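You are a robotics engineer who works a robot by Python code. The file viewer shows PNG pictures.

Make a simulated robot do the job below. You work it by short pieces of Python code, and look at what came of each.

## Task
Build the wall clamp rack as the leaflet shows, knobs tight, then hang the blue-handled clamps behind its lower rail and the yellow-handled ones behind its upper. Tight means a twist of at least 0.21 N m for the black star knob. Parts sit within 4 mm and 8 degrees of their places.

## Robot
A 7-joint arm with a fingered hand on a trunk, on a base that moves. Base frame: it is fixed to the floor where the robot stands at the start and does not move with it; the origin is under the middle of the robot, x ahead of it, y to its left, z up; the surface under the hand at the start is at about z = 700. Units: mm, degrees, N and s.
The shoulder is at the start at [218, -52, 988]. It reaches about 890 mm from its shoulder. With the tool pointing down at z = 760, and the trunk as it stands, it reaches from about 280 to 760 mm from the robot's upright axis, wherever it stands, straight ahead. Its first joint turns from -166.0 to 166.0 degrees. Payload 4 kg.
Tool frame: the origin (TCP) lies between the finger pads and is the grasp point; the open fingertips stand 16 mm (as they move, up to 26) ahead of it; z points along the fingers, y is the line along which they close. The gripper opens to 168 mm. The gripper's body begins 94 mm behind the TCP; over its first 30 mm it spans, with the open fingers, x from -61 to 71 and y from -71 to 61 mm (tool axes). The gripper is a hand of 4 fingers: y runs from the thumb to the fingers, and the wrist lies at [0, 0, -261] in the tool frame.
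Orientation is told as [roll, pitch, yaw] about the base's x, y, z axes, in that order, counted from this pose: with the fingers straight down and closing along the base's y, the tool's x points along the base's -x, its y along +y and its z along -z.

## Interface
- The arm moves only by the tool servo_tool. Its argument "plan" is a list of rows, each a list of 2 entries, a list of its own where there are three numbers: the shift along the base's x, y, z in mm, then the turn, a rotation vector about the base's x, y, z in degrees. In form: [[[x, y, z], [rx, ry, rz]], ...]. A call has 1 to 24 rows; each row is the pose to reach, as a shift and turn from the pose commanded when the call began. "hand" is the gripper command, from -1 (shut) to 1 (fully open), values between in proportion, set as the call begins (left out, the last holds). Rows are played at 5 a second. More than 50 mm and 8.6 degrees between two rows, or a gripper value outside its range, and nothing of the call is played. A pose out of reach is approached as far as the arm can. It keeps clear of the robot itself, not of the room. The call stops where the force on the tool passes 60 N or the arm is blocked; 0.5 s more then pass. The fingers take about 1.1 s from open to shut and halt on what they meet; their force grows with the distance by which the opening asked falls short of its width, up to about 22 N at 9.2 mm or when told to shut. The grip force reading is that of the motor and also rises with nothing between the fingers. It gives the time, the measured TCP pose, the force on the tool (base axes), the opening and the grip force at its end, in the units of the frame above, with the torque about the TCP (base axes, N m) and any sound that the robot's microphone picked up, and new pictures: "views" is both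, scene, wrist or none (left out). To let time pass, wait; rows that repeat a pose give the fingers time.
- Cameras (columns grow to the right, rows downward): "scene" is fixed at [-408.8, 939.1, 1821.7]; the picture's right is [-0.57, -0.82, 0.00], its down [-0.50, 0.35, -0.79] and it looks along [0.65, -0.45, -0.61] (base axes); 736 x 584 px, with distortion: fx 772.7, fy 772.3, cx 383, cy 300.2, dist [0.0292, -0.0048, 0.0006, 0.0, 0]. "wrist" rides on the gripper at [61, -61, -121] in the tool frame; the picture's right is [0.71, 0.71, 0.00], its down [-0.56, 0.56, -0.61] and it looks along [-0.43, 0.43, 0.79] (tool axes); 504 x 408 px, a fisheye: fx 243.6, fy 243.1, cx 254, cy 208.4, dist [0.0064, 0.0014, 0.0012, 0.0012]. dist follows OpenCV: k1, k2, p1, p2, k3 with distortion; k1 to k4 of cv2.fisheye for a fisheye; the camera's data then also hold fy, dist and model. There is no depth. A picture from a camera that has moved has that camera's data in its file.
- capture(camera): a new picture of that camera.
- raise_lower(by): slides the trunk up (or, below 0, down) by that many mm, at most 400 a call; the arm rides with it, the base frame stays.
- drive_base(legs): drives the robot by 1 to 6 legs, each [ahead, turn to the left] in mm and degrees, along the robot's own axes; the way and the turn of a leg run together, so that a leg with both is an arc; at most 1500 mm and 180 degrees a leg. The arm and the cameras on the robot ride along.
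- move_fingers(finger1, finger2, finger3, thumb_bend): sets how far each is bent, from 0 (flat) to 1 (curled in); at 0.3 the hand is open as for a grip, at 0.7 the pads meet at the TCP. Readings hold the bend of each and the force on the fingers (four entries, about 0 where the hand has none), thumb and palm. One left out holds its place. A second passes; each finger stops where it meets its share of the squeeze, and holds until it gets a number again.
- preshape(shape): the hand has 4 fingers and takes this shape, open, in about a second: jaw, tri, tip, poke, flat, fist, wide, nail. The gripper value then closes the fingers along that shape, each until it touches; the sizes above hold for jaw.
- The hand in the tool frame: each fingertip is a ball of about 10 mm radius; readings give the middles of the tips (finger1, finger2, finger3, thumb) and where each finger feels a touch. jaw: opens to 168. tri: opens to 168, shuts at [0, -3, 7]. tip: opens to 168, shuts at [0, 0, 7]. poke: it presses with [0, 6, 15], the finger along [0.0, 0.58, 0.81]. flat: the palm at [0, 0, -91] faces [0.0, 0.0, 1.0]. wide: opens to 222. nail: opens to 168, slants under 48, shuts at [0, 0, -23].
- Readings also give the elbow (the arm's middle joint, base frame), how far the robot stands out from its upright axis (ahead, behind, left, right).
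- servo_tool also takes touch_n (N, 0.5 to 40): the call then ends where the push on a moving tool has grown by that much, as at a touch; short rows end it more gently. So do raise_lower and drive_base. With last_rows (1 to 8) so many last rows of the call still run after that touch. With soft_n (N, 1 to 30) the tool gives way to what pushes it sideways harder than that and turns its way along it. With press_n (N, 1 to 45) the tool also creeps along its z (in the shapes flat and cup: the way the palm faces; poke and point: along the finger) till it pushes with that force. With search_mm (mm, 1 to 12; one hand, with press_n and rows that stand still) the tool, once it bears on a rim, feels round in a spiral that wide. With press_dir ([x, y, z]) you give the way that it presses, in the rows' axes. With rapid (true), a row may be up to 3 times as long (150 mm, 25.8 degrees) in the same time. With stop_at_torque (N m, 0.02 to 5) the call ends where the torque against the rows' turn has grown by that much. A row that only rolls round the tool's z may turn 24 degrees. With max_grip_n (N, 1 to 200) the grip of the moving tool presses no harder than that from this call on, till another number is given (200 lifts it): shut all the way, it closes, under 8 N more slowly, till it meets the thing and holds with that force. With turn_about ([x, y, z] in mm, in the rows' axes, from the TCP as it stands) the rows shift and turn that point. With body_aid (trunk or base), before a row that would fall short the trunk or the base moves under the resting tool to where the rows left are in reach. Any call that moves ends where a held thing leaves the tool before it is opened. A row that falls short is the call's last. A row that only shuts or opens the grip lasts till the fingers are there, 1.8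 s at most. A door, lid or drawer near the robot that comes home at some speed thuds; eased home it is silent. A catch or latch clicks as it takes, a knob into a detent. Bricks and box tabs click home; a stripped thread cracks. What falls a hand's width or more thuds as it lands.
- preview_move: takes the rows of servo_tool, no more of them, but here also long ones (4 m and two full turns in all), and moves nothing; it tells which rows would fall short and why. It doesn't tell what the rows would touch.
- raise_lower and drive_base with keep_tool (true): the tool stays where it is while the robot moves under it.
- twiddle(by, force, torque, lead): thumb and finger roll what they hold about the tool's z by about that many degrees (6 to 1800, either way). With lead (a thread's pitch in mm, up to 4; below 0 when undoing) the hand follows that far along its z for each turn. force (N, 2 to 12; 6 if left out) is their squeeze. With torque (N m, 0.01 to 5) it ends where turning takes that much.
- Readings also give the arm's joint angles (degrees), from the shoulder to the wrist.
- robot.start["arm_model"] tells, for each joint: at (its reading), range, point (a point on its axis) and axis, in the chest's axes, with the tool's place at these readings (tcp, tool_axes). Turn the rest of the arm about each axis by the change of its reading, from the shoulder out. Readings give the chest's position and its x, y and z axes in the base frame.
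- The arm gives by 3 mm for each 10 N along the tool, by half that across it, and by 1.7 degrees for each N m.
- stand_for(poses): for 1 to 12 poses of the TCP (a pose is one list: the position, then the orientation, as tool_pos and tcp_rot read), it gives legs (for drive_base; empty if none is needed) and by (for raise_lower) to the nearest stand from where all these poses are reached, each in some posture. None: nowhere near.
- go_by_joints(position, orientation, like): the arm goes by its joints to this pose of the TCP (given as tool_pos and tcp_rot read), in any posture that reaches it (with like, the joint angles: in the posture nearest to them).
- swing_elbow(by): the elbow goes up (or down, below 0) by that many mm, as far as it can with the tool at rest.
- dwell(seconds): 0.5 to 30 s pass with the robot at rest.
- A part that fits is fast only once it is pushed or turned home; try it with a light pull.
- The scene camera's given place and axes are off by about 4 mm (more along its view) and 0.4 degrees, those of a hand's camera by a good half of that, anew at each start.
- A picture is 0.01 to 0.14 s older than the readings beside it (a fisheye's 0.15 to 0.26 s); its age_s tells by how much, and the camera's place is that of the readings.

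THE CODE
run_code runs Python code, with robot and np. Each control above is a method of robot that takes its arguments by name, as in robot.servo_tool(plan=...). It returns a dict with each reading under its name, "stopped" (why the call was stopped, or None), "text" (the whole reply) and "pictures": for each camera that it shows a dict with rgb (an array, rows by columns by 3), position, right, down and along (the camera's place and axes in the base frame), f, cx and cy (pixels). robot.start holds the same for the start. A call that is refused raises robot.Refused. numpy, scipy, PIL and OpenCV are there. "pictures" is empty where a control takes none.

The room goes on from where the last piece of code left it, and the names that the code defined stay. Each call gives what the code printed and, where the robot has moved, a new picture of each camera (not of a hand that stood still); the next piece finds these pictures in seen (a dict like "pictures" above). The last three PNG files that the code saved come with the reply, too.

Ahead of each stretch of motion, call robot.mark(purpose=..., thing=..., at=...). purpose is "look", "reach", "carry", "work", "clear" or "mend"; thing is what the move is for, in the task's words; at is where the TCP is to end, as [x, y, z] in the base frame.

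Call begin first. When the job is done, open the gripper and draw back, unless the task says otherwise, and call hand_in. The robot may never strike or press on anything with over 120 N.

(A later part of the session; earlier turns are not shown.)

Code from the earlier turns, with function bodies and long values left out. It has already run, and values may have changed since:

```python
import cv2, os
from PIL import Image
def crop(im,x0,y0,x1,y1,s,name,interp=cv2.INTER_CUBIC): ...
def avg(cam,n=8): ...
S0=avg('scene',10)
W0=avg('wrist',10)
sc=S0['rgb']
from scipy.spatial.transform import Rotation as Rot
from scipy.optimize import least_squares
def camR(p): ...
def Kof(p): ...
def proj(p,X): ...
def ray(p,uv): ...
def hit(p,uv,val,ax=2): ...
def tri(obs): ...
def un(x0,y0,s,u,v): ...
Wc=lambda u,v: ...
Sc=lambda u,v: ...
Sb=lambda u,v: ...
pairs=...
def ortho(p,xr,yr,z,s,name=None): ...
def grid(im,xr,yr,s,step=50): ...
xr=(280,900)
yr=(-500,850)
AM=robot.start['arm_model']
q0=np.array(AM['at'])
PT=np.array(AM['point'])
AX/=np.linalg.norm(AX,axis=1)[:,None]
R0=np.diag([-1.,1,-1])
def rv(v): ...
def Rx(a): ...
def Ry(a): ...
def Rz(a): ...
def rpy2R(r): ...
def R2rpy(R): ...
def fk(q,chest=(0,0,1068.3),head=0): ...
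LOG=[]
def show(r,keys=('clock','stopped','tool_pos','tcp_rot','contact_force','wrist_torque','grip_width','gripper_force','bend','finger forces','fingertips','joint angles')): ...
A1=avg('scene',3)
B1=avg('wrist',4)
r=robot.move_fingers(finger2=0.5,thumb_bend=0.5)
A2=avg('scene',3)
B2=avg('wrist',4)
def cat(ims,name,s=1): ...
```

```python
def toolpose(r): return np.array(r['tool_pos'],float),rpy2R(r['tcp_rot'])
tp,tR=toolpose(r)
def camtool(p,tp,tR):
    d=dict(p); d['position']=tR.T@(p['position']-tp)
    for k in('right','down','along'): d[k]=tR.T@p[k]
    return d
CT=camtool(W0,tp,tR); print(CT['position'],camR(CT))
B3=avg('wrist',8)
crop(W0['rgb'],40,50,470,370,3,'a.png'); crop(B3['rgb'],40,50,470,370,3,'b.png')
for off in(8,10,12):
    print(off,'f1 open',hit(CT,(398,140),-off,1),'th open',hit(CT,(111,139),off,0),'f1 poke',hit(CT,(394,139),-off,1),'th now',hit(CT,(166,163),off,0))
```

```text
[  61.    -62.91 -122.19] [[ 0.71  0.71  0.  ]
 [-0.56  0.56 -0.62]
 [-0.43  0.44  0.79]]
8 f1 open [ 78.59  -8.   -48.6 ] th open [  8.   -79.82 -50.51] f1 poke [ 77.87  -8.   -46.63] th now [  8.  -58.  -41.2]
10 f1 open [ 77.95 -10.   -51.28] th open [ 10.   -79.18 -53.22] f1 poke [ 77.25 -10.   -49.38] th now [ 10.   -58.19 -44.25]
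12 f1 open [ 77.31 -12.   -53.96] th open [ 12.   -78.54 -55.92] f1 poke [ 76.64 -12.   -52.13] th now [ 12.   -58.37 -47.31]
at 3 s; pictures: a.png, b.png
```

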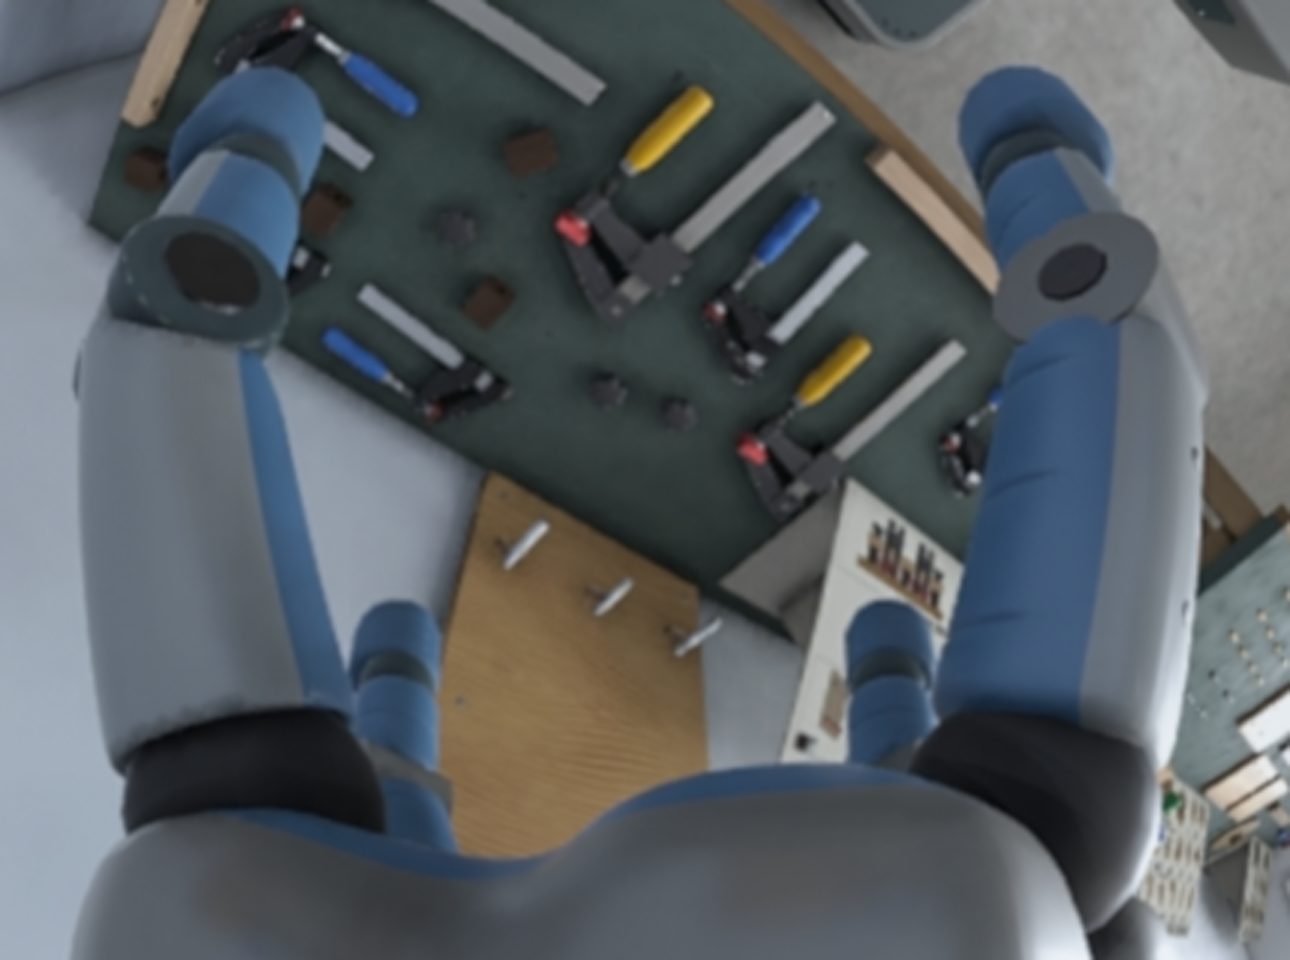

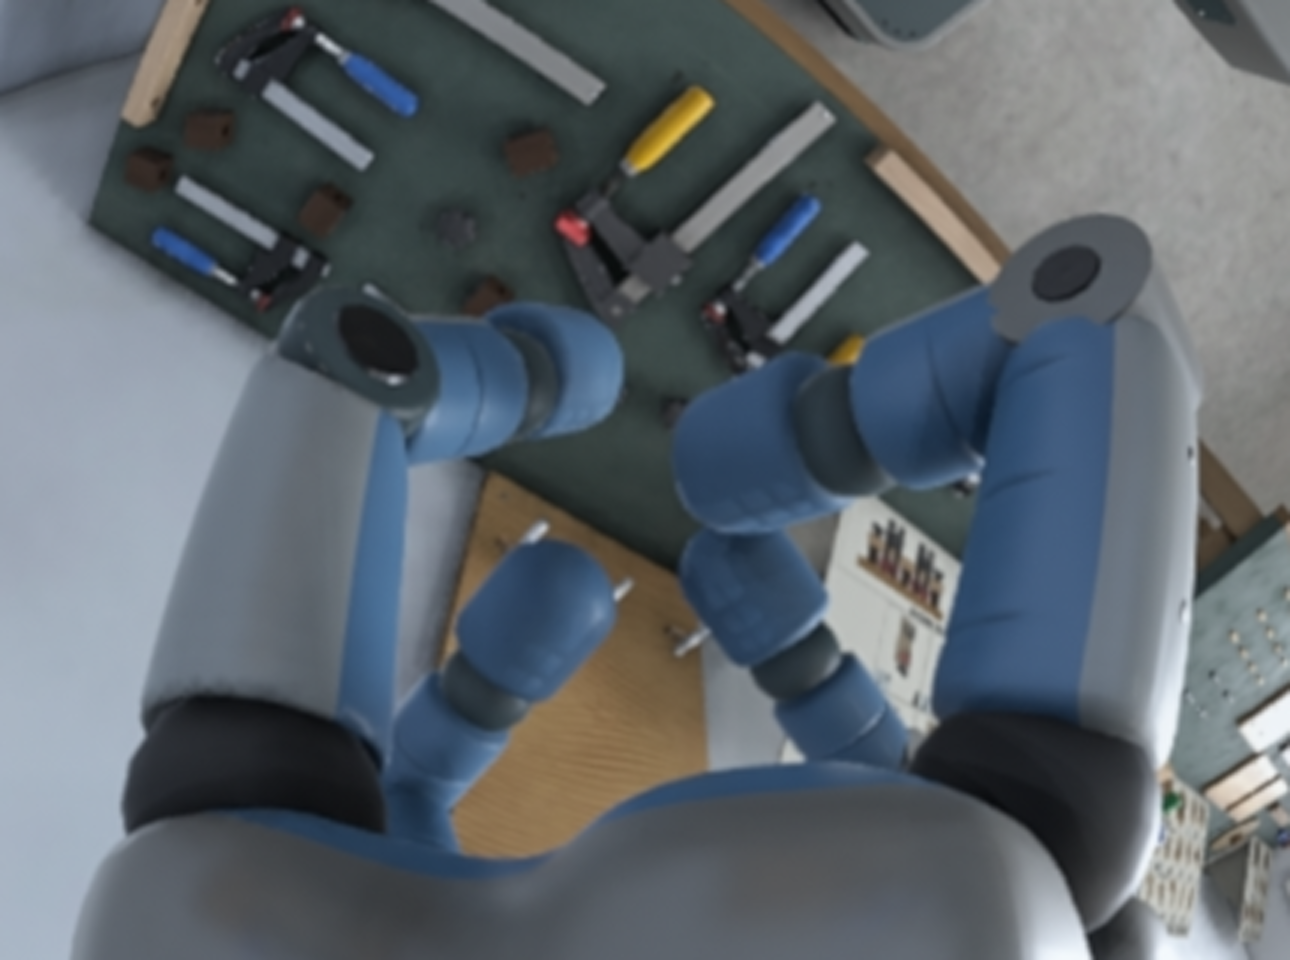

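```python
r=robot.move_fingers(finger1=1.0,finger2=0.5,finger3=0.4,thumb_bend=0.5); show(r)
A2=avg('scene',3); B2=avg('wrist',4)
cat([A['rgb'][50:210,470:620] for A in (A2,)],'a.png',4)
```

```text
clock=4.2; stopped=None; tool_pos=[499.4, -20.4, 1139.8]; tcp_rot=[0.0, 0.1, -0.1]; contact_force=[0.7, 0.2, 0.2]; wrist_torque=[0.0, 0.04, 0.02]; grip_width=45.3; gripper_force=0.1; bend=[0.8, 0.57, 0.61, 0.5]; finger forces=[0.0, 0.0, 0.0, 0.1, 0.1, 0.1]; fingertips=[[4.8, 0.0, -24.6], [0.1, 39.2, 0.3], [-35.6, -0.5, -12.1], [-0.3, -51.1, 6.7]]; joint angles=[18.1, -24.3, -7.1, 90.5, 0.0, 96.6, -83.8]
at 4 s; pictures: scene, wrist, a.png
```

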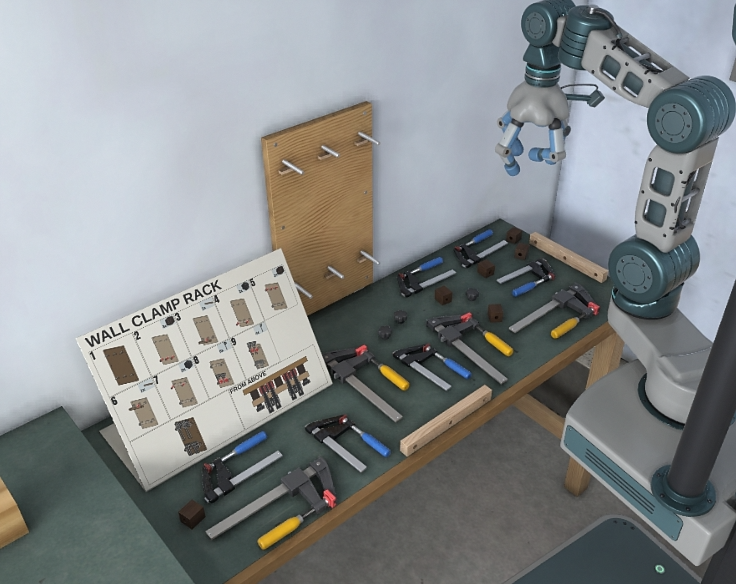

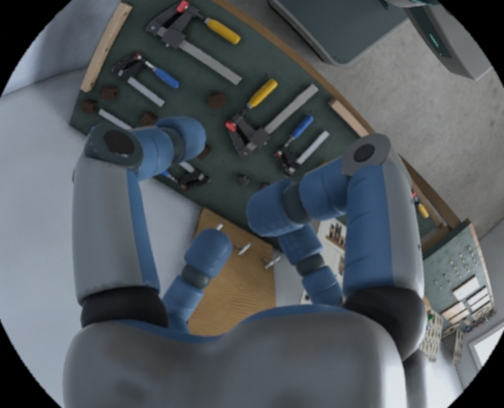

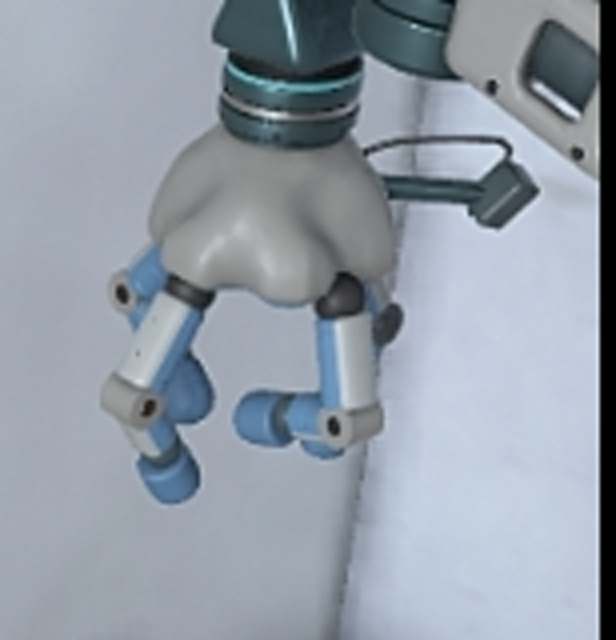

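```python
from scipy.spatial.transform import Slerp
from scipy.interpolate import PchipInterpolator
CMD=[np.array([499.6,-20.8,1140.3]),R0.copy()]
LAST=r
def ang(Ra,Rb): return np.degrees(Rot.from_matrix(Rb@Ra.T).magnitude())
def mkpath(vias,step=40,astep=7.5,start=None,ease=True,nmin=1):
    P=[start or tuple(CMD)]+list(vias)
    ps=np.array([p for p,_ in P],float); Rs=Rot.from_matrix([R for _,R in P])
    d=[max(np.linalg.norm(ps[i+1]-ps[i])/step,ang(P[i][1],P[i+1][1])/astep,1e-3) for i in range(len(P)-1)]
    t=np.r_[0,np.cumsum(d)]
    f=PchipInterpolator(t,ps); sl=Slerp(t,Rs)
    tt=np.linspace(0,t[-1],400); pp=f(tt); RR=sl(tt)
    ds=np.maximum(np.linalg.norm(np.diff(pp,axis=0),axis=1)/step,np.degrees((RR[1:]*RR[:-1].inv()).magnitude())/astep)+1e-9
    s=np.r_[0,np.cumsum(ds)]; L=s[-1]
    if ease and L>1.5:
        n=int(np.ceil(L+1)); w=np.ones(n); w[0]=w[-1]=0.5
    else:
        n=max(nmin,int(np.ceil(L-1e-6))); w=np.ones(n)
    si=np.cumsum(w)/w.sum()*L; ti=np.clip(np.interp(si,s,tt),0,t[-1])
    return [(f(x),sl([x]).as_matrix()[0]) for x in ti]
def rows_of(path):
    return [[[float(x) for x in p-CMD[0]],[float(x) for x in np.degrees(Rot.from_matrix(R@CMD[1].T).as_rotvec())]] for p,R in path]
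def play(path,quiet=False,**kw):
    global LAST
    while path:
        part,path=path[:24],path[24:]
        r=robot.servo_tool(plan=rows_of(part),**kw); LAST=r
        p,R=toolpose(r)
        special=any(k in kw for k in('press_n','soft_n'))
        if r['stopped'] or special or np.linalg.norm(p-part[-1][0])>8 or ang(R,part[-1][1])>4:
            CMD[0],CMD[1]=p,R
            print('!! resync; aim was',part[-1][0],R2rpy(part[-1][1]),'|',r['text'].split('\n')[0][:300]); show(r); return r
        CMD[0],CMD[1]=part[-1][0].copy(),part[-1][1].copy()
        kw.pop('hand',None)
    if not quiet: show(r); print('  err',p-CMD[0],np.degrees(Rot.from_matrix(R@CMD[1].T).as_rotvec()))
    else: LOG.append(r)
    return r
def go(*vias,step=40,astep=7.5,ease=True,**kw): return play(mkpath([(np.array(p,float),R) for p,R in vias],step,astep,ease=ease),**kw)
VIEWS={}
def look(name,n=8):
    p=avg('wrist',n); p['tool']=toolpose(LAST); p['q']=np.array(LAST['joint angles']); p['tips']=np.array(LAST['fingertips']); p['chest']=np.array(LAST['chest position']); p['cmd']=(CMD[0].copy(),CMD[1].copy())
    VIEWS[name]=p; return p
W0['tool']=toolpose(robot.start); W0['tips']=np.array(robot.start['fingertips']); W0['q']=q0; W0['chest']=np.array([-.1,.4,1068.3]); VIEWS['w0']=W0
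def ori(yaw,tilt,roll=0): return Rz(yaw)@Ry(-tilt)@R0@Rz(roll)
path=mkpath([(np.array([640,15,880.]),ori(2,35))])
print(robot.preview_move(plan=rows_of(path))['text'])
r=play(path); print(r['text'])
V=look('w1'); crop(V['rgb'],0,0,504,408,3,'a.png')
```

```text
every row is in reach
fingertips at the last pose, as now bent (base frame): [[622.0, 14.0, 898.0], [639.0, 55.0, 880.0], [662.0, 15.0, 910.0], [646.0, -36.0, 875.0]]
clock=6.6; stopped=None; tool_pos=[640.8, 14.7, 880.6]; tcp_rot=[0.3, -35.0, 1.9]; contact_force=[0.3, -1.1, 0.3]; wrist_torque=[0.02, 0.0, 0.01]; grip_width=66.5; gripper_force=0.1; bend=[1.0, 0.5, 0.45, 0.5]; finger forces=[0.0, 0.1, 0.1, 0.0, 0.0, 0.1]; fingertips=[[-22.7, -0.5, -52.3], [-0.3, 52.3, 7.4], [-61.7, -0.4, 3.9], [-0.3, -51.1, 6.7]]; joint angles=[8.2, -16.0, 11.1, 136.9, 3.2, -2.8, -85.0]
  err [ 0.8 -0.3  0.6] [0.25 0.01 0.07]
clock: 6.6
tool_pos: [640.8, 14.7, 880.6]
tcp_rot: [0.3, -35.0, 1.9]
contact_force: [0.3, -1.1, 0.3]
wrist_torque: [0.02, 0.0, 0.01]
grip_width: 66.5
gripper_force: 0.1
shape: fingers
bend: [1.0, 0.5, 0.45, 0.5]
finger forces: [0.0, 0.1, 0.1, 0.0, 0.0, 0.1]
fingertips: [[-22.7, -0.5, -52.3], [-0.3, 52.3, 7.4], [-61.7, -0.4, 3.9], [-0.3, -51.1, 6.7]]
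joint angles: [8.2, -16.0, 11.1, 136.9, 3.2, -2.8, -85.0]
elbow: [309.5, -13.1, 1319.9]
joints allow a turn about the tool's z of: [280.0, -90.0]
trunk travel left (down, up): [-552.0, 38.0]
robot x, y, heading: [-2.3, -3.0, 0.2]
stands out: [705.0, 255.0, 267.0, 267.0]
chest position: [-0.2, 0.4, 1067.9]
chest axes: [[1.0, 0.0, 0.0001], [0.0, 1.0, 0.0], [-0.0001, 0.0, 1.0]]
at 7 s; pictures: scene, wrist, a.png
```

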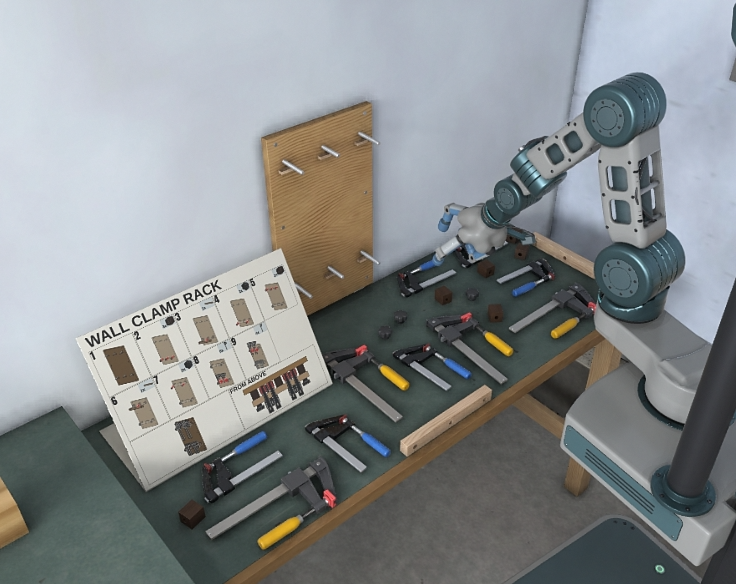

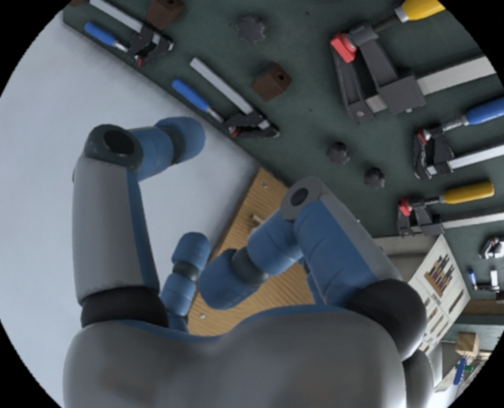

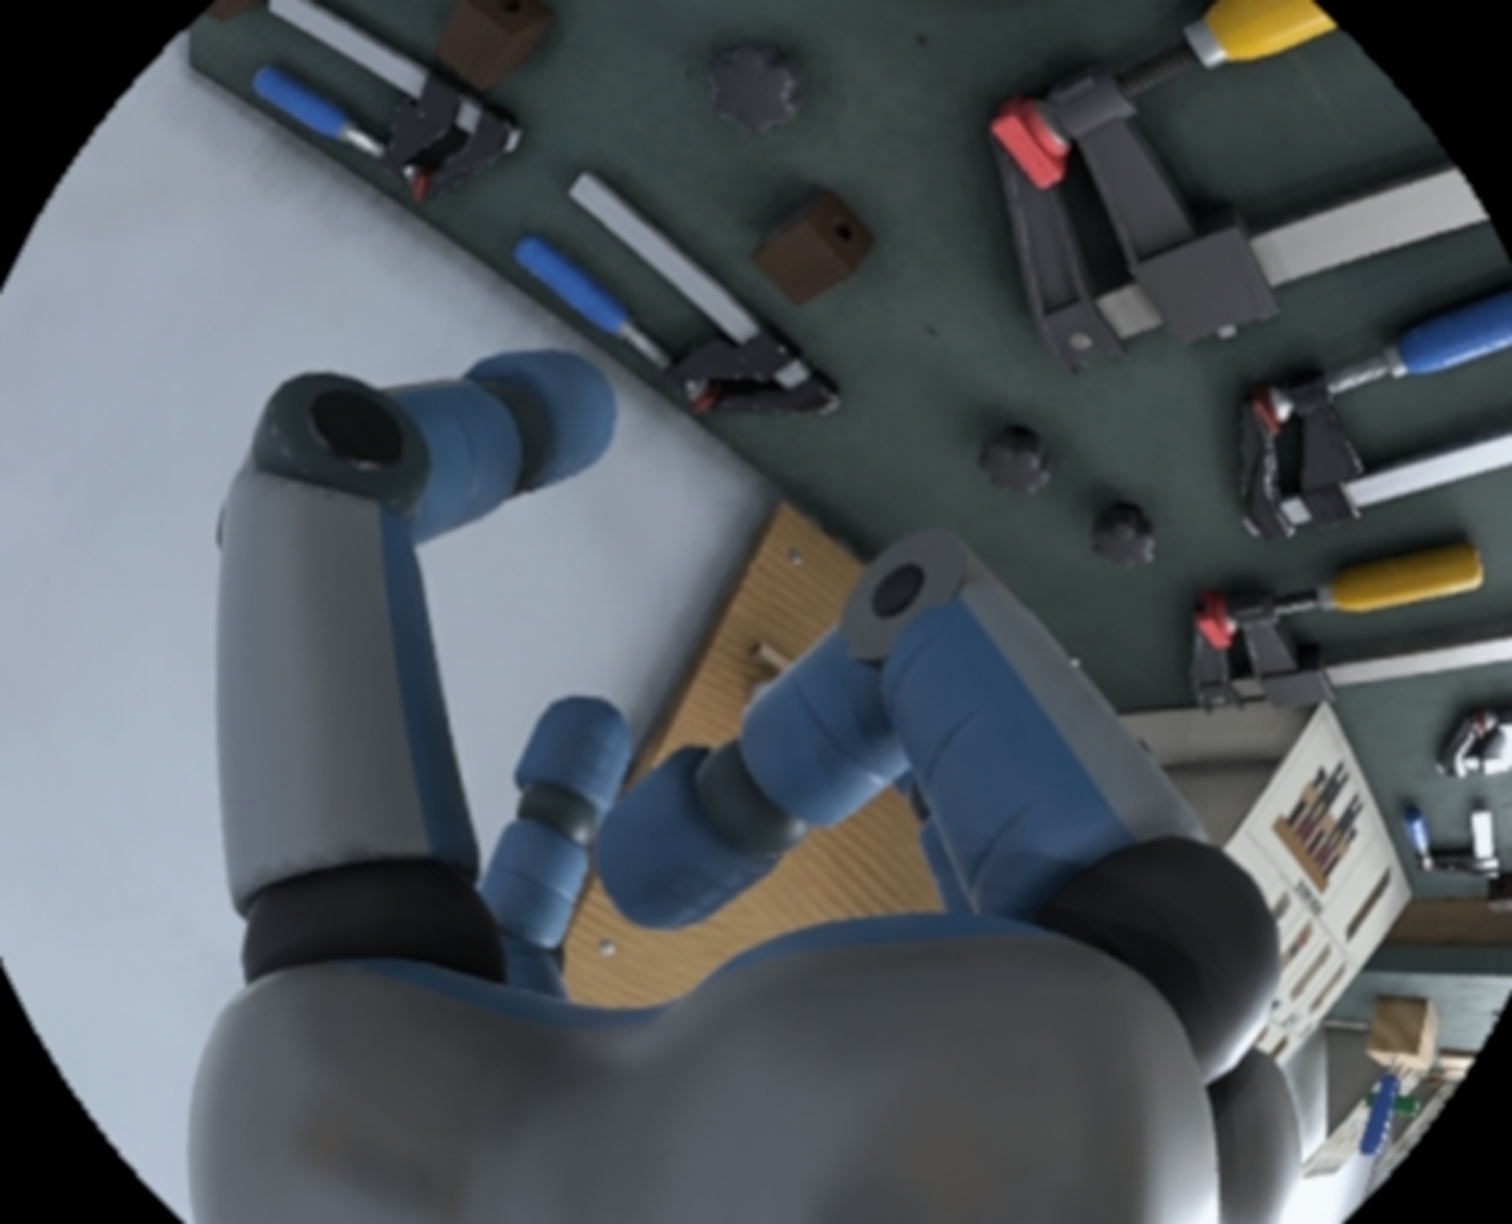

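```python
for k,v in VIEWS.items():
    c=camtool(v,*v['tool']); f=fk(v['q'],v['chest'])
    print(k,c['position'],'fk-tool',f[0]-v['tool'][0],np.degrees(Rot.from_matrix(f[1]@v['tool'][1].T).as_rotvec()))
    print(np.round(camR(c),4).tolist())
def tiles(items,name,half=14,s=10,cols=5,gain=1.0):
    # items: (label,pic,(u,v)); centre cross at given uv
    T=[]
    for lab,p,uv in items:
        n=2*half*s
        M=np.array([[1/s,0,uv[0]-(n/2)/s],[0,1/s,uv[1]-(n/2)/s]])
        im=cv2.warpAffine(p['rgb'],M,(n,n),flags=cv2.INTER_CUBIC|cv2.WARP_INVERSE_MAP)
        if gain!=1: im=(255*(im/255.)**(1/gain)).astype(np.uint8)
        im=np.ascontiguousarray(im)
        for a in(-1,1):
            cv2.line(im,(n//2+a*6,n//2),(n//2+a*16,n//2),(0,255,0),1); cv2.line(im,(n//2,n//2+a*6),(n//2,n//2+a*16),(0,255,0),1)
        cv2.putText(im,lab,(3,14),0,0.45,(255,255,0),1); cv2.rectangle(im,(0,0),(n-1,n-1),(255,255,255),1)
        T.append(im)
    while len(T)%cols: T.append(np.zeros_like(T[0]))
    Image.fromarray(np.vstack([np.hstack(T[i:i+cols]) for i in range(0,len(T),cols)])).save(name)
W1=VIEWS['w1']; w1=lambda u,v:un(0,0,3,u,v)
OBS={}
def ob(name,**kw): OBS.setdefault(name,{}).update({k:np.array(v,float) for k,v in kw.items()})
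ob('scrBR',s=Sc(634,936),w0=Wc(590,861),w1=w1(795,556))
ob('scrMR',s=Sc(626,512),w0=Wc(535,1135),w1=w1(606,947))
ob('rivC',s=Sb(319,659),w0=Wc(742,612),w1=w1(1080,342))
ob('rivR',s=Sb(1033,485),w0=Wc(372,111))
ob('corner',s=Sb(650,143),w0=Wc(38,495),w1=w1(190,65))
ob('leafBR',s=(332,384),w0=Wc(1053,838),w1=w1(1327,704))
ob('hole1',s=Sb(383,547),w1=w1(844,232))
ob('hole3',s=Sb(598,412),w1=w1(512,5))
ob('barB1a',s=Sb(414,398),w0=Wc(412,580),w1=w1(585,174))
ob('barB1b',s=Sb(432,411),w0=Wc(398,598),w1=w1(570,193))
ob('boardBR',s=Sc(665,963),w0=Wc(575,828),w1=w1(783,503))
ob('leafBL',s=(146,491),w1=w1(1411,895))
def pic(k): return S0 if k=='s' else VIEWS[k]
its=[(n+' '+k,pic(k),uv) for n,o in OBS.items() for k,uv in o.items()]
tiles(its,'a.png',half=10,s=10,cols=7,gain=1.4)
```

```text
w0 [  61.    -62.91 -122.19] fk-tool [ 0.3 -0.4  1. ] [-0.  -0.1  0.1]
[[0.708, 0.7062, 0.0005], [-0.5566, 0.5584, -0.6152], [-0.4347, 0.4352, 0.7884]]
w1 [  60.84  -61.74 -121.66] fk-tool [-1.39 -0.    0.31] [-0.1   0.06 -0.07]
[[0.7072, 0.707, 0.0014], [-0.5577, 0.559, -0.6136], [-0.4346, 0.4332, 0.7896]]
at 7 s; pictures: a.png
```

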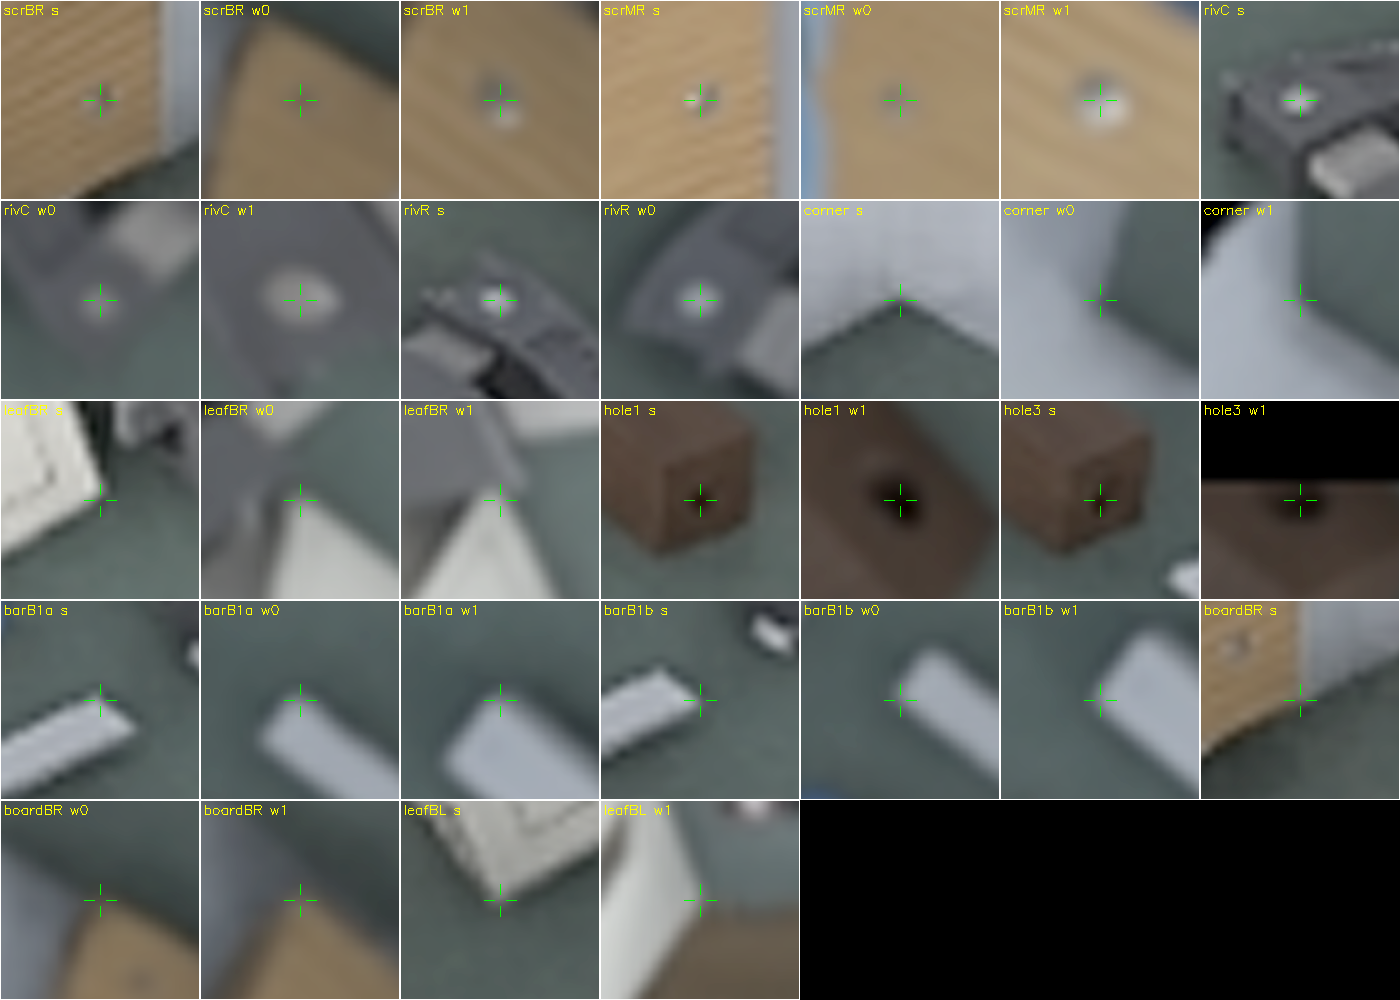

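```python
ob('scrTR',s=Sc(623,115)); ob('scrTL',s=Sc(177,273)); ob('scrML',s=Sc(215,688)); ob('scrBL',w0=Wc(832,991))
ob('tLR',s=Sc(692,865),w0=Wc(645,901)); ob('tLM',s=Sc(514,935),w0=Wc(759,976)); ob('tLL',s=Sc(356,1034),w0=Wc(879,1029))
ob('bLR',s=Sc(608,810),w0=Wc(596,955)); ob('bLM',s=Sc(445,887),w0=Wc(718,1016)); ob('bLL',w0=Wc(824,1070))
ob('tUR',s=Sc(692,266)); ob('tUM',s=Sc(490,327)); ob('tUL',s=Sc(311,413))
ob('bUR',s=Sc(596,216)); ob('bUM',s=Sc(412,284)); ob('bUL',s=Sc(216,356))
del OBS['boardBR']['s']
BP0=dict(x=824.,y=245.,psi=6.3,zl=826.,zu=1130.,sp=96.,lo=67.,lm=50.,sv=118.,z1=744.,z2=974.,z3=1204.,zt=700.)
def Bf(bp,d,v,z):
    c,s=np.cos(np.radians(bp['psi'])),np.sin(np.radians(bp['psi']))
    return np.array([bp['x']-d*c-v*s,bp['y']-d*s+v*c,z])
def modelpts(bp):
    m={}
    for row,z in(('L',bp['zl']),('U',bp['zu'])):
        for c,v,l in(('R',-bp['sp'],bp['lo']),('M',0,bp['lm']),('L',bp['sp'],bp['lo'])):
            m['t'+row+c]=Bf(bp,l,v,z); m['b'+row+c]=Bf(bp,0,v,z)
    for row,z in(('B',bp['z1']),('M',bp['z2']),('T',bp['z3'])):
        m['scr'+row+'R']=Bf(bp,1,-bp['sv'],z); m['scr'+row+'L']=Bf(bp,1,bp['sv'],z)
    return m
def adj(p,c,extra=None):
    # c: 3 shift (camera axes) + 3 turn (camera axes, deg)
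    R=camR(p); d=dict(p); pos=p['position']+R.T@c[:3]; R=rv(c[3:6])@R
    if extra is not None: pos=pos+extra[:3]; R=R@rv(extra[3:]).T
    d['position']=pos; d['right'],d['down'],d['along']=R; return d
ONT={'corner','leafBR','leafBL','boardBR'}
SIG={}
CAL=dict(s=np.zeros(6),w=np.zeros(6)); EX={}
def bundle(verbose=True):
    global BP,PTS
    keys=list(BP0); mp=modelpts(BP0)
    free=[n for n in OBS if n not in mp and len(OBS[n])>1]
    vs=sorted({k for o in OBS.values() for k in o if k!='s'})
    x0=np.r_[CAL['s'],CAL['w'],[BP0[k] for k in keys],np.zeros(6*len(vs)),np.concatenate([tri([(pic(k),uv) for k,uv in OBS[n].items()])[0] for n in free])]
    def unpack(x):
        bp=dict(zip(keys,x[12:12+len(keys)])); i=12+len(keys)
        ex={k:x[i+6*j:i+6*j+6] for j,k in enumerate(vs)}; i+=6*len(vs)
        pts=modelpts(bp); pts.update({n:x[i+3*j:i+3*j+3] for j,n in enumerate(free)})
        cams={k:adj(VIEWS[k],x[6:12],ex[k]) for k in vs}; cams['s']=adj(S0,x[:6])
        return bp,ex,pts,cams
    byv={k:[n for n in OBS if k in OBS[n] and (n in mp or n in free)] for k in vs+['s']}
    def res(x,det=False):
        bp,ex,pts,cams=unpack(x); R=[];D={}
        for k,ns in byv.items():
            e=proj(cams[k],[pts[n] for n in ns])-np.array([OBS[n][k] for n in ns])
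            if det: D[k]=dict(zip(ns,e))
            R.append((e/np.array([SIG.get(n,0.4) for n in ns])[:,None]).ravel())
        R+= [x[:6]/np.array([4,4,6,.4,.4,.4]),x[6:12]/np.array([2.2,2.2,3,.25,.25,.25])]
        R+= [ex[k]/np.array([.5,.5,.5,.06,.06,.06]) for k in vs]
        R.append([(pts[n][2]-bp['zt'])/1.0 for n in ONT if n in pts]); R.append([(bp['zt']-700)/5,(bp['z1']+bp['z3']-2*bp['z2'])/1])
        return D if det else np.concatenate(R)
    s=least_squares(res,x0,loss='soft_l1',f_scale=2.0)
    BP,ex,PTS,cams=unpack(s.x); CAL['s']=s.x[:6]; CAL['w']=s.x[6:12]; EX.update(ex)
    sd=np.sqrt(np.diag(np.linalg.inv(s.jac.T@s.jac)))
    print('scene',CAL['s'],'wrist',CAL['w'],'sd',sd[6:12])
    print({k:'%.1f±%.1f'%(BP[k],sd[12+i]) for i,k in enumerate(keys)})
    if verbose:
        for k,d in res(s.x,True).items(): print(k,ex.get(k),'rms %.2f'%np.sqrt(np.mean(np.square(list(d.values())))),{n:e.round(1).tolist() for n,e in d.items() if np.linalg.norm(e)>0.8})
        print({n:PTS[n].round(1).tolist() for n in free})
def C(k):
    if isinstance(k,dict): return adj(k,CAL['w' if k['model']=='fisheye' else 's'])
    return adj(S0,CAL['s']) if k=='s' else adj(VIEWS[k],CAL['w'],EX.get(k))
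for n in ONT: SIG[n]=0.7
bundle()
def B(d,v,z): return Bf(BP,d,v,z)
def toB(X):
    X=np.array(X,float); c,s=np.cos(np.radians(BP['psi'])),np.sin(np.radians(BP['psi'])); dx=X[...,0]-BP['x']; dy=X[...,1]-BP['y']
    return np.stack([-(dx*c+dy*s),-dx*s+dy*c,X[...,2]],-1)
def hitB(p,uv,val,ax):
    o=toB(p['position']); r=toB(p['position']+ray(p,uv))-o; return o+r*(val-o[ax])/r[ax]
for n in('leafBR','leafBL','corner','boardBR'): print(n,toB(PTS[n]))
print('leaf top',hitB(C('s'),(281,248.5),toB(PTS['leafBR'])[1],1),hitB(C('s'),(76,338),toB(PTS['leafBL'])[1],1))
print('leaf back',hitB(C('s'),(99.5,430),700,2),hitB(C('w0'),Wc(880,975),700,2))
print('board top',hitB(C('s'),Sc(660,70),0,0),hitB(C('s'),Sc(132,250),0,0))
```

```text
scene [ 1.72  0.84 -0.72  0.05 -0.04  0.06] wrist [ 0.35 -0.2   0.78  0.08  0.06 -0.18] sd [1.9  1.96 2.18 0.16 0.15 0.13]
{'x': '819.1±2.0', 'y': '236.6±2.6', 'psi': '6.5±0.2', 'zl': '825.9±1.9', 'zu': '1120.2±1.7', 'sp': '94.9±0.5', 'lo': '60.4±0.7', 'lm': '49.8±0.8', 'sv': '109.9±0.6', 'z1': '746.2±2.1', 'z2': '973.8±1.7', 'z3': '1161.3±1.8', 'zt': '710.3±2.4'}
w0 [ 0.07  0.03  0.01  0.01 -0.02  0.01] rms 0.56 {'corner': [0.5, 1.1], 'barB1b': [0.6, -0.7], 'boardBR': [-0.8, 1.2], 'scrBL': [0.6, 1.3], 'bLM': [-0.9, 0.0]}
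w1 [-0.05 -0.02 -0.07  0.01  0.02 -0.02] rms 0.33 {'boardBR': [0.7, -0.8]}
s None rms 0.88 {'scrMR': [0.6, 0.8], 'barB1a': [2.8, 3.2], 'barB1b': [-3.0, -2.8], 'scrML': [0.3, 1.0]}
{'rivC': [631.6, 79.1, 721.4], 'rivR': [542.5, -277.9, 723.6], 'corner': [893.1, -349.9, 710.1], 'leafBR': [600.2, 367.6, 710.5], 'hole1': [685.0, 0.6, 717.2], 'hole3': [710.0, -152.6, 718.5], 'barB1a': [760.5, -87.1, 713.9], 'barB1b': [769.2, -87.0, 719.1], 'boardBR': [846.5, 113.6, 710.7], 'leafBL': [554.3, 781.5, 710.2]}
leafBR [202.48 155.01 710.54]
leafBL [200.92 571.5  710.23]
corner [  -6.74 -591.16  710.12]
boardBR [ -13.26 -125.34  710.75]
leaf top [ 57.95 155.01 972.66] [ 56.43 571.5  974.49]
leaf back [ -1.7  567.02 700.  ] [  7.16 157.41 700.  ]
board top [   0.   -130.65 1173.22] [   0.    128.34 1175.76]
at 7 s; pictures: none, as the robot has not moved
```

```python
OBS['barB1a']['s'],OBS['barB1b']['s']=OBS['barB1b']['s'],OBS['barB1a']['s']
import inspect
src_bundle='''
def bundle(verbose=True):
    global BP,PTS
    keys=list(BP0); mp=modelpts(BP0)
    free=[n for n in OBS if n not in mp and len(OBS[n])>1]
    vs=sorted({k for o in OBS.values() for k in o if k!='s'})
    x0=np.r_[CAL['s'],CAL['w'],[BP0[k] for k in keys],np.zeros(6*len(vs)),np.concatenate([tri([(pic(k),uv) for k,uv in OBS[n].items()])[0] for n in free])]
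    def unpack(x):
        bp=dict(zip(keys,x[12:12+len(keys)])); i=12+len(keys)
        ex={k:x[i+6*j:i+6*j+6] for j,k in enumerate(vs)}; i+=6*len(vs)
        pts=modelpts(bp); pts.update({n:x[i+3*j:i+3*j+3] for j,n in enumerate(free)})
        cams={k:adj(VIEWS[k],x[6:12],ex[k]) for k in vs}; cams['s']=adj(S0,x[:6])
        return bp,ex,pts,cams
    byv={k:[n for n in OBS if k in OBS[n] and (n in mp or n in free)] for k in vs+['s']}
    def res(x,det=False):
        bp,ex,pts,cams=unpack(x); R=[];D={}
        for k,ns in byv.items():
            e=proj(cams[k],[pts[n] for n in ns])-np.array([OBS[n][k] for n in ns])
            if det: D[k]=dict(zip(ns,e))
            R.append((e/np.array([SIG.get(n,0.4) for n in ns])[:,None]).ravel())
        R+= [x[:6]/np.array([4,4,6,.4,.4,.4]),x[6:12]/np.array([2.2,2.2,3,.25,.25,.25])]
        R+= [ex[k]/np.array([.5,.5,.5,.06,.06,.06]) for k in vs]
        R.append([(pts[n][2]-bp['zt'])/1.5 for n in ONT if n in pts]); R.append([(bp['zt']-700)/4])
        R+= [np.atleast_1d(f(x,bp,pts,cams)) for f in EXTRA]
        return D if det else np.concatenate(R)
    s=least_squares(res,x0,loss='soft_l1',f_scale=2.0)
    BP,ex,PTS,cams=unpack(s.x); CAL['s']=s.x[:6]; CAL['w']=s.x[6:12]; EX.update(ex)
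    sd=np.sqrt(np.diag(np.linalg.inv(s.jac.T@s.jac)))
    print('scene',CAL['s'],'wrist',CAL['w'],'sd',sd[6:12])
    print({k:'%.1f±%.1f'%(BP[k],sd[12+i]) for i,k in enumerate(keys)})
    if verbose:
        for k,d in res(s.x,True).items(): print(k,ex.get(k),'rms %.2f'%np.sqrt(np.mean(np.square(list(d.values())))),{n:e.round(1).tolist() for n,e in d.items() if np.linalg.norm(e)>0.8})
        print({n:PTS[n].round(1).tolist() for n in free})
'''
EXTRA=[]
exec(src_bundle)
ONT={'corner','leafBL','leafBR'}
bundle()
for n in('leafBR','leafBL','corner','boardBR'): print(n,toB(PTS[n]))
# fingertip silhouettes against the mount
def circ(p,c,rad,n=60):
    o=p['position']; a=c-o; L=np.linalg.norm(a); a/=L
    e1=np.cross(a,[0.3,0.5,0.8]); e1/=np.linalg.norm(e1); e2=np.cross(a,e1)
    t=np.linspace(0,2*np.pi,n); k=np.sqrt(1-(rad/L)**2)
    return proj(p,o+a*L*k*k+rad*k*(np.outer(np.cos(t),e1)+np.outer(np.sin(t),e2)))
class Draw:
    def __init__(s,p,box,sc,gain=1.0):
        s.p=p; s.box=box; s.s=sc; x0,y0,x1,y1=box
        M=np.array([[1/sc,0,x0],[0,1/sc,y0]])
        im=cv2.warpAffine(p['rgb'],M,(int((x1-x0)*sc),int((y1-y0)*sc)),flags=cv2.INTER_CUBIC|cv2.WARP_INVERSE_MAP)
        s.im=np.ascontiguousarray((255*(im/255.)**(1/gain)).astype(np.uint8))
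    def uv(s,uv,col=(0,255,0)):
        q=(np.array(uv)-s.box[:2])*s.s; cv2.polylines(s.im,[np.round(q*16).astype(np.int32)],False,col,1,cv2.LINE_AA,4)
    def line(s,pts,col=(0,255,0)):
        pts=np.array(pts,float); P=np.concatenate([np.linspace(a,b,8) for a,b in zip(pts[:-1],pts[1:])]); s.uv(proj(s.p,P),col)
    def ball(s,c,r,col=(0,255,0)): s.uv(circ(s.p,np.array(c,float),r),col)
    def ring(s,c,ax,r,col=(0,255,0)):
        ax=np.array(ax,float); e1=np.cross(ax,[0.3,0.5,0.8]); e1/=np.linalg.norm(e1); e2=np.cross(ax,e1); t=np.linspace(0,2*np.pi,40)
        s.uv(proj(s.p,np.array(c)+r*(np.outer(np.cos(t),e1)+np.outer(np.sin(t),e2))),col)
    def box3(s,c,R,dims,col=(0,255,0),hidden=False):
        h=np.array(dims)/2; o=R.T@(s.p['position']-c)
        for a in range(3):
            for sg in(-1,1):
                if hidden or sg*o[a]>h[a]:
                    b,d=[i for i in range(3) if i!=a]; pts=[]
                    for sb,sd in((1,1),(1,-1),(-1,-1),(-1,1),(1,1)):
                        v=np.zeros(3); v[a]=sg*h[a]; v[b]=sb*h[b]; v[d]=sd*h[d]; pts.append(c+R@v)
                    s.line(pts,col)
    def px(s,u,v): return (s.box[0]+u/s.s,s.box[1]+v/s.s)
    def save(s,n): Image.fromarray(s.im).save(n)
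def around(p,X,half,sc,gain=1.0):
    u,v=np.round(proj(p,X)[0]); return Draw(p,np.array([u-half,v-half,u+half,v+half]),sc,gain)
ims=[]
for k in('w0','w1'):
    p=C(k); tp,tR=VIEWS[k]['tool']; row=[]
    for t in VIEWS[k]['tips']:
        X=tp+tR@t; D=around(p,X,40,4); D.ball(X,10); row.append(D.im)
    ims.append(np.hstack(row))
Image.fromarray(np.vstack(ims)).save('a.png')
```

```text
scene [ 0.95  2.63 -1.4   0.01 -0.06  0.08] wrist [ 0.24 -0.45 -0.    0.05  0.07 -0.14] sd [1.88 1.95 2.16 0.16 0.14 0.13]
{'x': '819.6±2.0', 'y': '236.8±2.6', 'psi': '6.6±0.2', 'zl': '824.8±1.9', 'zu': '1119.2±1.6', 'sp': '95.1±0.5', 'lo': '60.5±0.7', 'lm': '49.9±0.8', 'sv': '110.1±0.5', 'z1': '744.3±2.1', 'z2': '974.3±1.7', 'z3': '1159.5±1.7', 'zt': '708.4±2.5'}
w0 [ 0.09  0.04  0.05  0.01 -0.02  0.01] rms 0.46 {'scrBR': [0.8, 0.2], 'corner': [0.3, 1.1], 'scrBL': [0.6, 1.2], 'bLM': [-0.8, -0.0]}
w1 [-0.05 -0.04 -0.11  0.01  0.02 -0.02] rms 0.20 {}
s None rms 0.22 {}
{'rivC': [631.6, 78.9, 720.2], 'rivR': [542.9, -279.4, 722.0], 'corner': [895.4, -352.7, 708.1], 'leafBR': [600.1, 367.9, 709.3], 'hole1': [685.5, 0.2, 715.8], 'hole3': [712.0, -154.8, 715.6], 'barB1a': [757.6, -87.9, 715.9], 'barB1b': [773.6, -88.2, 715.1], 'boardBR': [834.1, 106.7, 721.4], 'leafBL': [554.3, 782.1, 708.5]}
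leafBR [202.99 155.55 709.28]
leafBL [200.77 572.19 708.53]
corner [  -7.5  -594.33  708.13]
boardBR [   0.59 -130.85  721.41]
at 7 s; pictures: a.png
```

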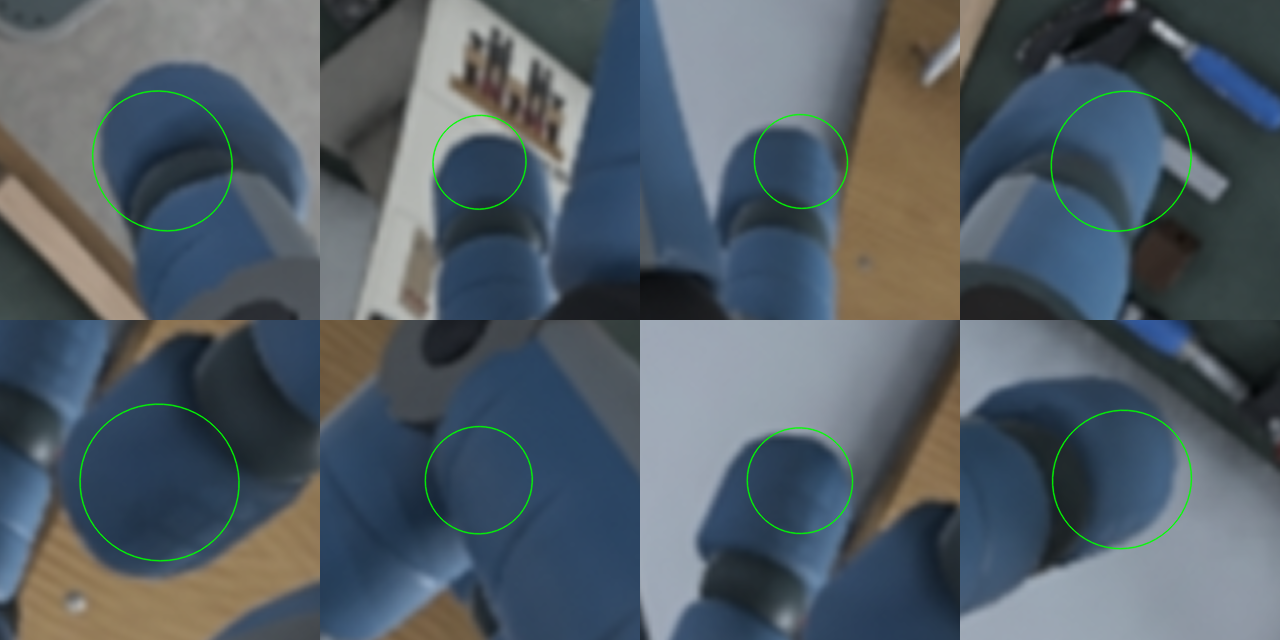

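```python
ONT=set(); bundle(False)
from scipy.ndimage import map_coordinates, gaussian_filter
def boxedges(c,R,dims,o,sil=False):
    h=np.array(dims)/2; ol=R.T@(o-c); E=[]
    for a in range(3):
        b,d=[i for i in range(3) if i!=a]
        for sb in(-1,1):
            for sd in(-1,1):
                vb,vd=sb*ol[b]>h[b],sd*ol[d]>h[d]
                if (vb!=vd) or (vb and vd and not sil): E.append((a,b,d,sb,sd))
    return E
def edgepts(c,R,dims,E,ts):
    h=np.array(dims)/2; P=[];T=[]
    for a,b,d,sb,sd in E:
        for t in ts:
            v=np.zeros(3); v[a]=t*h[a]; v[b]=sb*h[b]; v[d]=sd*h[d]; P.append(c+R@v); T.append(R[:,a])
    return np.array(P),np.array(T)
def brown(rgb):
    f=rgb.astype(float); return (f[...,0]-f[...,1])/(f.sum(2)+30)*300
def fitbox(model,x0,cams,feat=brown,rng=(4,2.5,1.5,1.5),prior=None,thr=1.5,ts=np.linspace(-.75,.75,7),mask=None,sign=-1):
    x=np.array(x0,float); F=[gaussian_filter(feat(p['rgb']),0.5) for p in cams]
    for rg in rng:
        data=[]
        for p,f in zip(cams,F):
            c,R,dims=model(x); E=boxedges(c,R,dims,p['position'],True); P,T=edgepts(c,R,dims,E,ts)
            uv=proj(p,P); t=proj(p,P+T*.5)-uv; t/=np.linalg.norm(t,axis=1)[:,None]; n=np.stack([-t[:,1],t[:,0]],1)
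            n*=np.sign(((uv-proj(p,c))*n).sum(1))[:,None]
            ss=np.arange(-rg-.5,rg+.51,.1); Q=uv[:,None]+n[:,None]*ss[None,:,None]
            val=map_coordinates(f,[Q[...,1],Q[...,0]],order=3,mode='nearest'); g=(val[:,10:]-val[:,:-10]); g=np.abs(g) if sign==0 else g*sign
            i=g.argmax(1); gm=g.max(1); off=ss[5:-5][i]
            ok=(gm>thr)&(i>0)&(i<g.shape[1]-1)&(uv[:,0]>2)&(uv[:,1]>2)&(uv[:,0]<f.shape[1]-3)&(uv[:,1]<f.shape[0]-3)
            if mask: ok&=mask(p,P,uv)
            data.append((p,E,uv+n*off[:,None],n,ok))
        def res(x):
            c,R,dims=model(x); out=[]
            for p,E,q,n,ok in data: out.append((((proj(p,edgepts(c,R,dims,E,ts)[0])-q)*n).sum(1))[ok]/0.4)
            if prior: out.append(prior(x))
            return np.concatenate(out)
        s=least_squares(res,x,loss='cauchy',f_scale=1.5); x=s.x
    return x,[int(d[4].sum()) for d in data],float(np.median(np.abs(s.fun))*.4)
m1=lambda x:(np.array(x[:3]),Rz(x[3]),[x[4],x[5],x[5]])
cams=[C('s'),C('w0'),C('w1')]
x,n,e=fitbox(m1,[702,0,715,0,32,28],cams); print(x,n,e)
ims=[]
for p in cams:
    D=around(p,x[:3],25,9,1.5); D.box3(*m1(x)); ims.append(D.im)
cat(ims,'a.png')
```

```text
scene [ 0.81  1.63  0.29  0.01 -0.08  0.06] wrist [-0.17  0.46 -0.35  0.04  0.04 -0.18] sd [1.89 1.98 2.17 0.16 0.14 0.13]
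{'x': '819.3±2.0', 'y': '236.5±2.6', 'psi': '6.6±0.2', 'zl': '826.1±2.0', 'zu': '1120.1±1.6', 'sp': '94.9±0.5', 'lo': '60.4±0.7', 'lm': '49.8±0.8', 'sv': '109.9±0.5', 'z1': '745.8±2.2', 'z2': '975.4±1.7', 'z3': '1160.3±1.7', 'zt': '700.0±4.0'}
[700.23  -1.6  718.97  -0.26  30.34  26.66] [42, 42, 39] 0.18043367799360063
at 7 s; pictures: a.png
```

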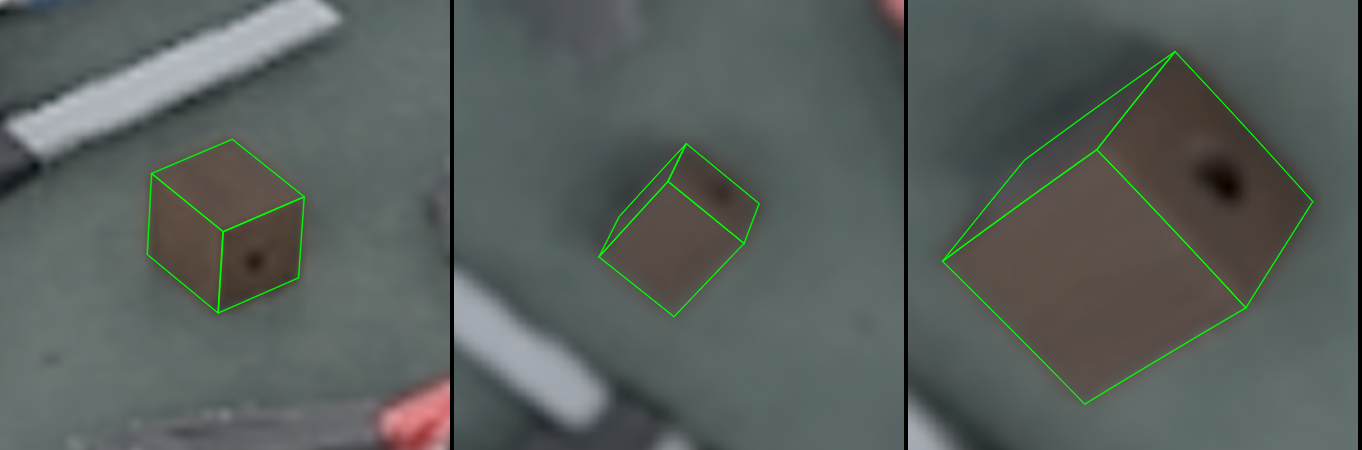

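```python
brown2=lambda rgb:(rgb[...,0].astype(float)-rgb[...,1])
x,n,e=fitbox(m1,x,cams,feat=brown2); print(x,n,e)
SPD=[32,28,28]
msp=lambda x:(np.array(x[:3]),Rz(x[3]),SPD)
SP={}
for k,g,cs in((1,[700,-2,719,0],cams),(2,[578,-55,719,-30],cams[:2]),(3,[727,-155,719,0],[cams[0],C(B3)]),(4,[738,-278,719,-45],[cams[0],C(B3)]),(5,[803,-316,719,-65],[cams[0],C(B3)]),(6,[462,738,719,100],cams[:1])):
    SP[k],n,e=fitbox(msp,g,cs,feat=brown2,rng=(5,4,2.5,1.5,1.5),prior=lambda x:[(x[2]-719)/.5]); print(k,SP[k],n,e)
def tcp(P,R,off=(0,0,7)): return (np.array(P,float)-R@np.array(off,float),R)
def fing(**k):
    global LAST
    LAST=robot.move_fingers(**k); show(LAST,('clock','stopped','contact_force','grip_width','bend','finger forces','fingertips')); return LAST
s=SP[1]; R=ori(s[3],37); P=s[:3]+Rz(s[3])@np.array([-3,0,3])
robot.mark(purpose='reach',thing='first spacer',at=tcp(P,R)[0].tolist())
fing(finger2=0.58,thumb_bend=0.58,finger3=0.55)
r=go(tcp(P+[-8,0,45],R),max_grip_n=10)
V=look('w2'); p=C('w2')
x2,n,e=fitbox(msp,s,[p,C('w1'),C('s')],feat=brown2); print(x2,n,e)
D=Draw(p,np.array([0,0,504,408]),3,1.3); D.box3(*msp(s)); D.save('a.png')
```

```text
[699.71  -1.22 719.31  -0.52  31.64  26.9 ] [42, 42, 37] 0.17527742319727377
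1 [700.05  -1.34 718.7    0.5 ] [42, 42, 39] 0.29842716571207645
2 [580.37 -57.94 719.03 -30.53] [42, 42] 0.19778824768349015
3 [ 726.55 -155.82  718.95    0.21] [42, 42] 0.19887770687915332
4 [ 732.88 -280.18  718.97  -58.3 ] [42, 42] 0.29424243460574034
5 [ 799.2  -313.62  719.1   -72.53] [42, 42] 0.26982162224068457
6 [456.8  736.24 718.88 109.81] [42] 0.2598758880741984
clock=7.6; stopped=None; contact_force=[0.0, 0.0, -0.5]; grip_width=58.1; bend=[1.0, 0.57, 0.55, 0.57]; finger forces=[0.0, 0.0, 0.0, 0.1, 0.1, 0.0]; fingertips=[[-22.7, -0.5, -52.3], [-0.2, 36.4, 7.4], [-42.4, 0.5, 6.9], [0.0, -37.4, 6.8]]
clock=8.9; stopped=None; tool_pos=[683.5, -1.6, 772.1]; tcp_rot=[0.1, -37.1, 0.3]; contact_force=[-0.5, 0.8, -0.1]; wrist_torque=[0.0, -0.04, 0.02]; grip_width=58.1; gripper_force=0.1; bend=[1.0, 0.57, 0.55, 0.57]; finger forces=[0.0, 0.0, 0.0, 0.0, 0.0, 0.0]; fingertips=[[-22.7, -0.5, -52.3], [-0.2, 36.4, 7.4], [-41.4, -0.5, 6.9], [0.0, -37.4, 6.8]]; joint angles=[9.2, -14.5, 39.4, 125.4, 3.2, -21.7, -84.9]
  err [-1.33 -0.19 -0.19] [ 0.08 -0.1  -0.14]
[700.4   -1.56 718.32  -0.38] [20, 39, 42] 0.2814913369097762
at 9 s; pictures: scene, wrist, a.png
```

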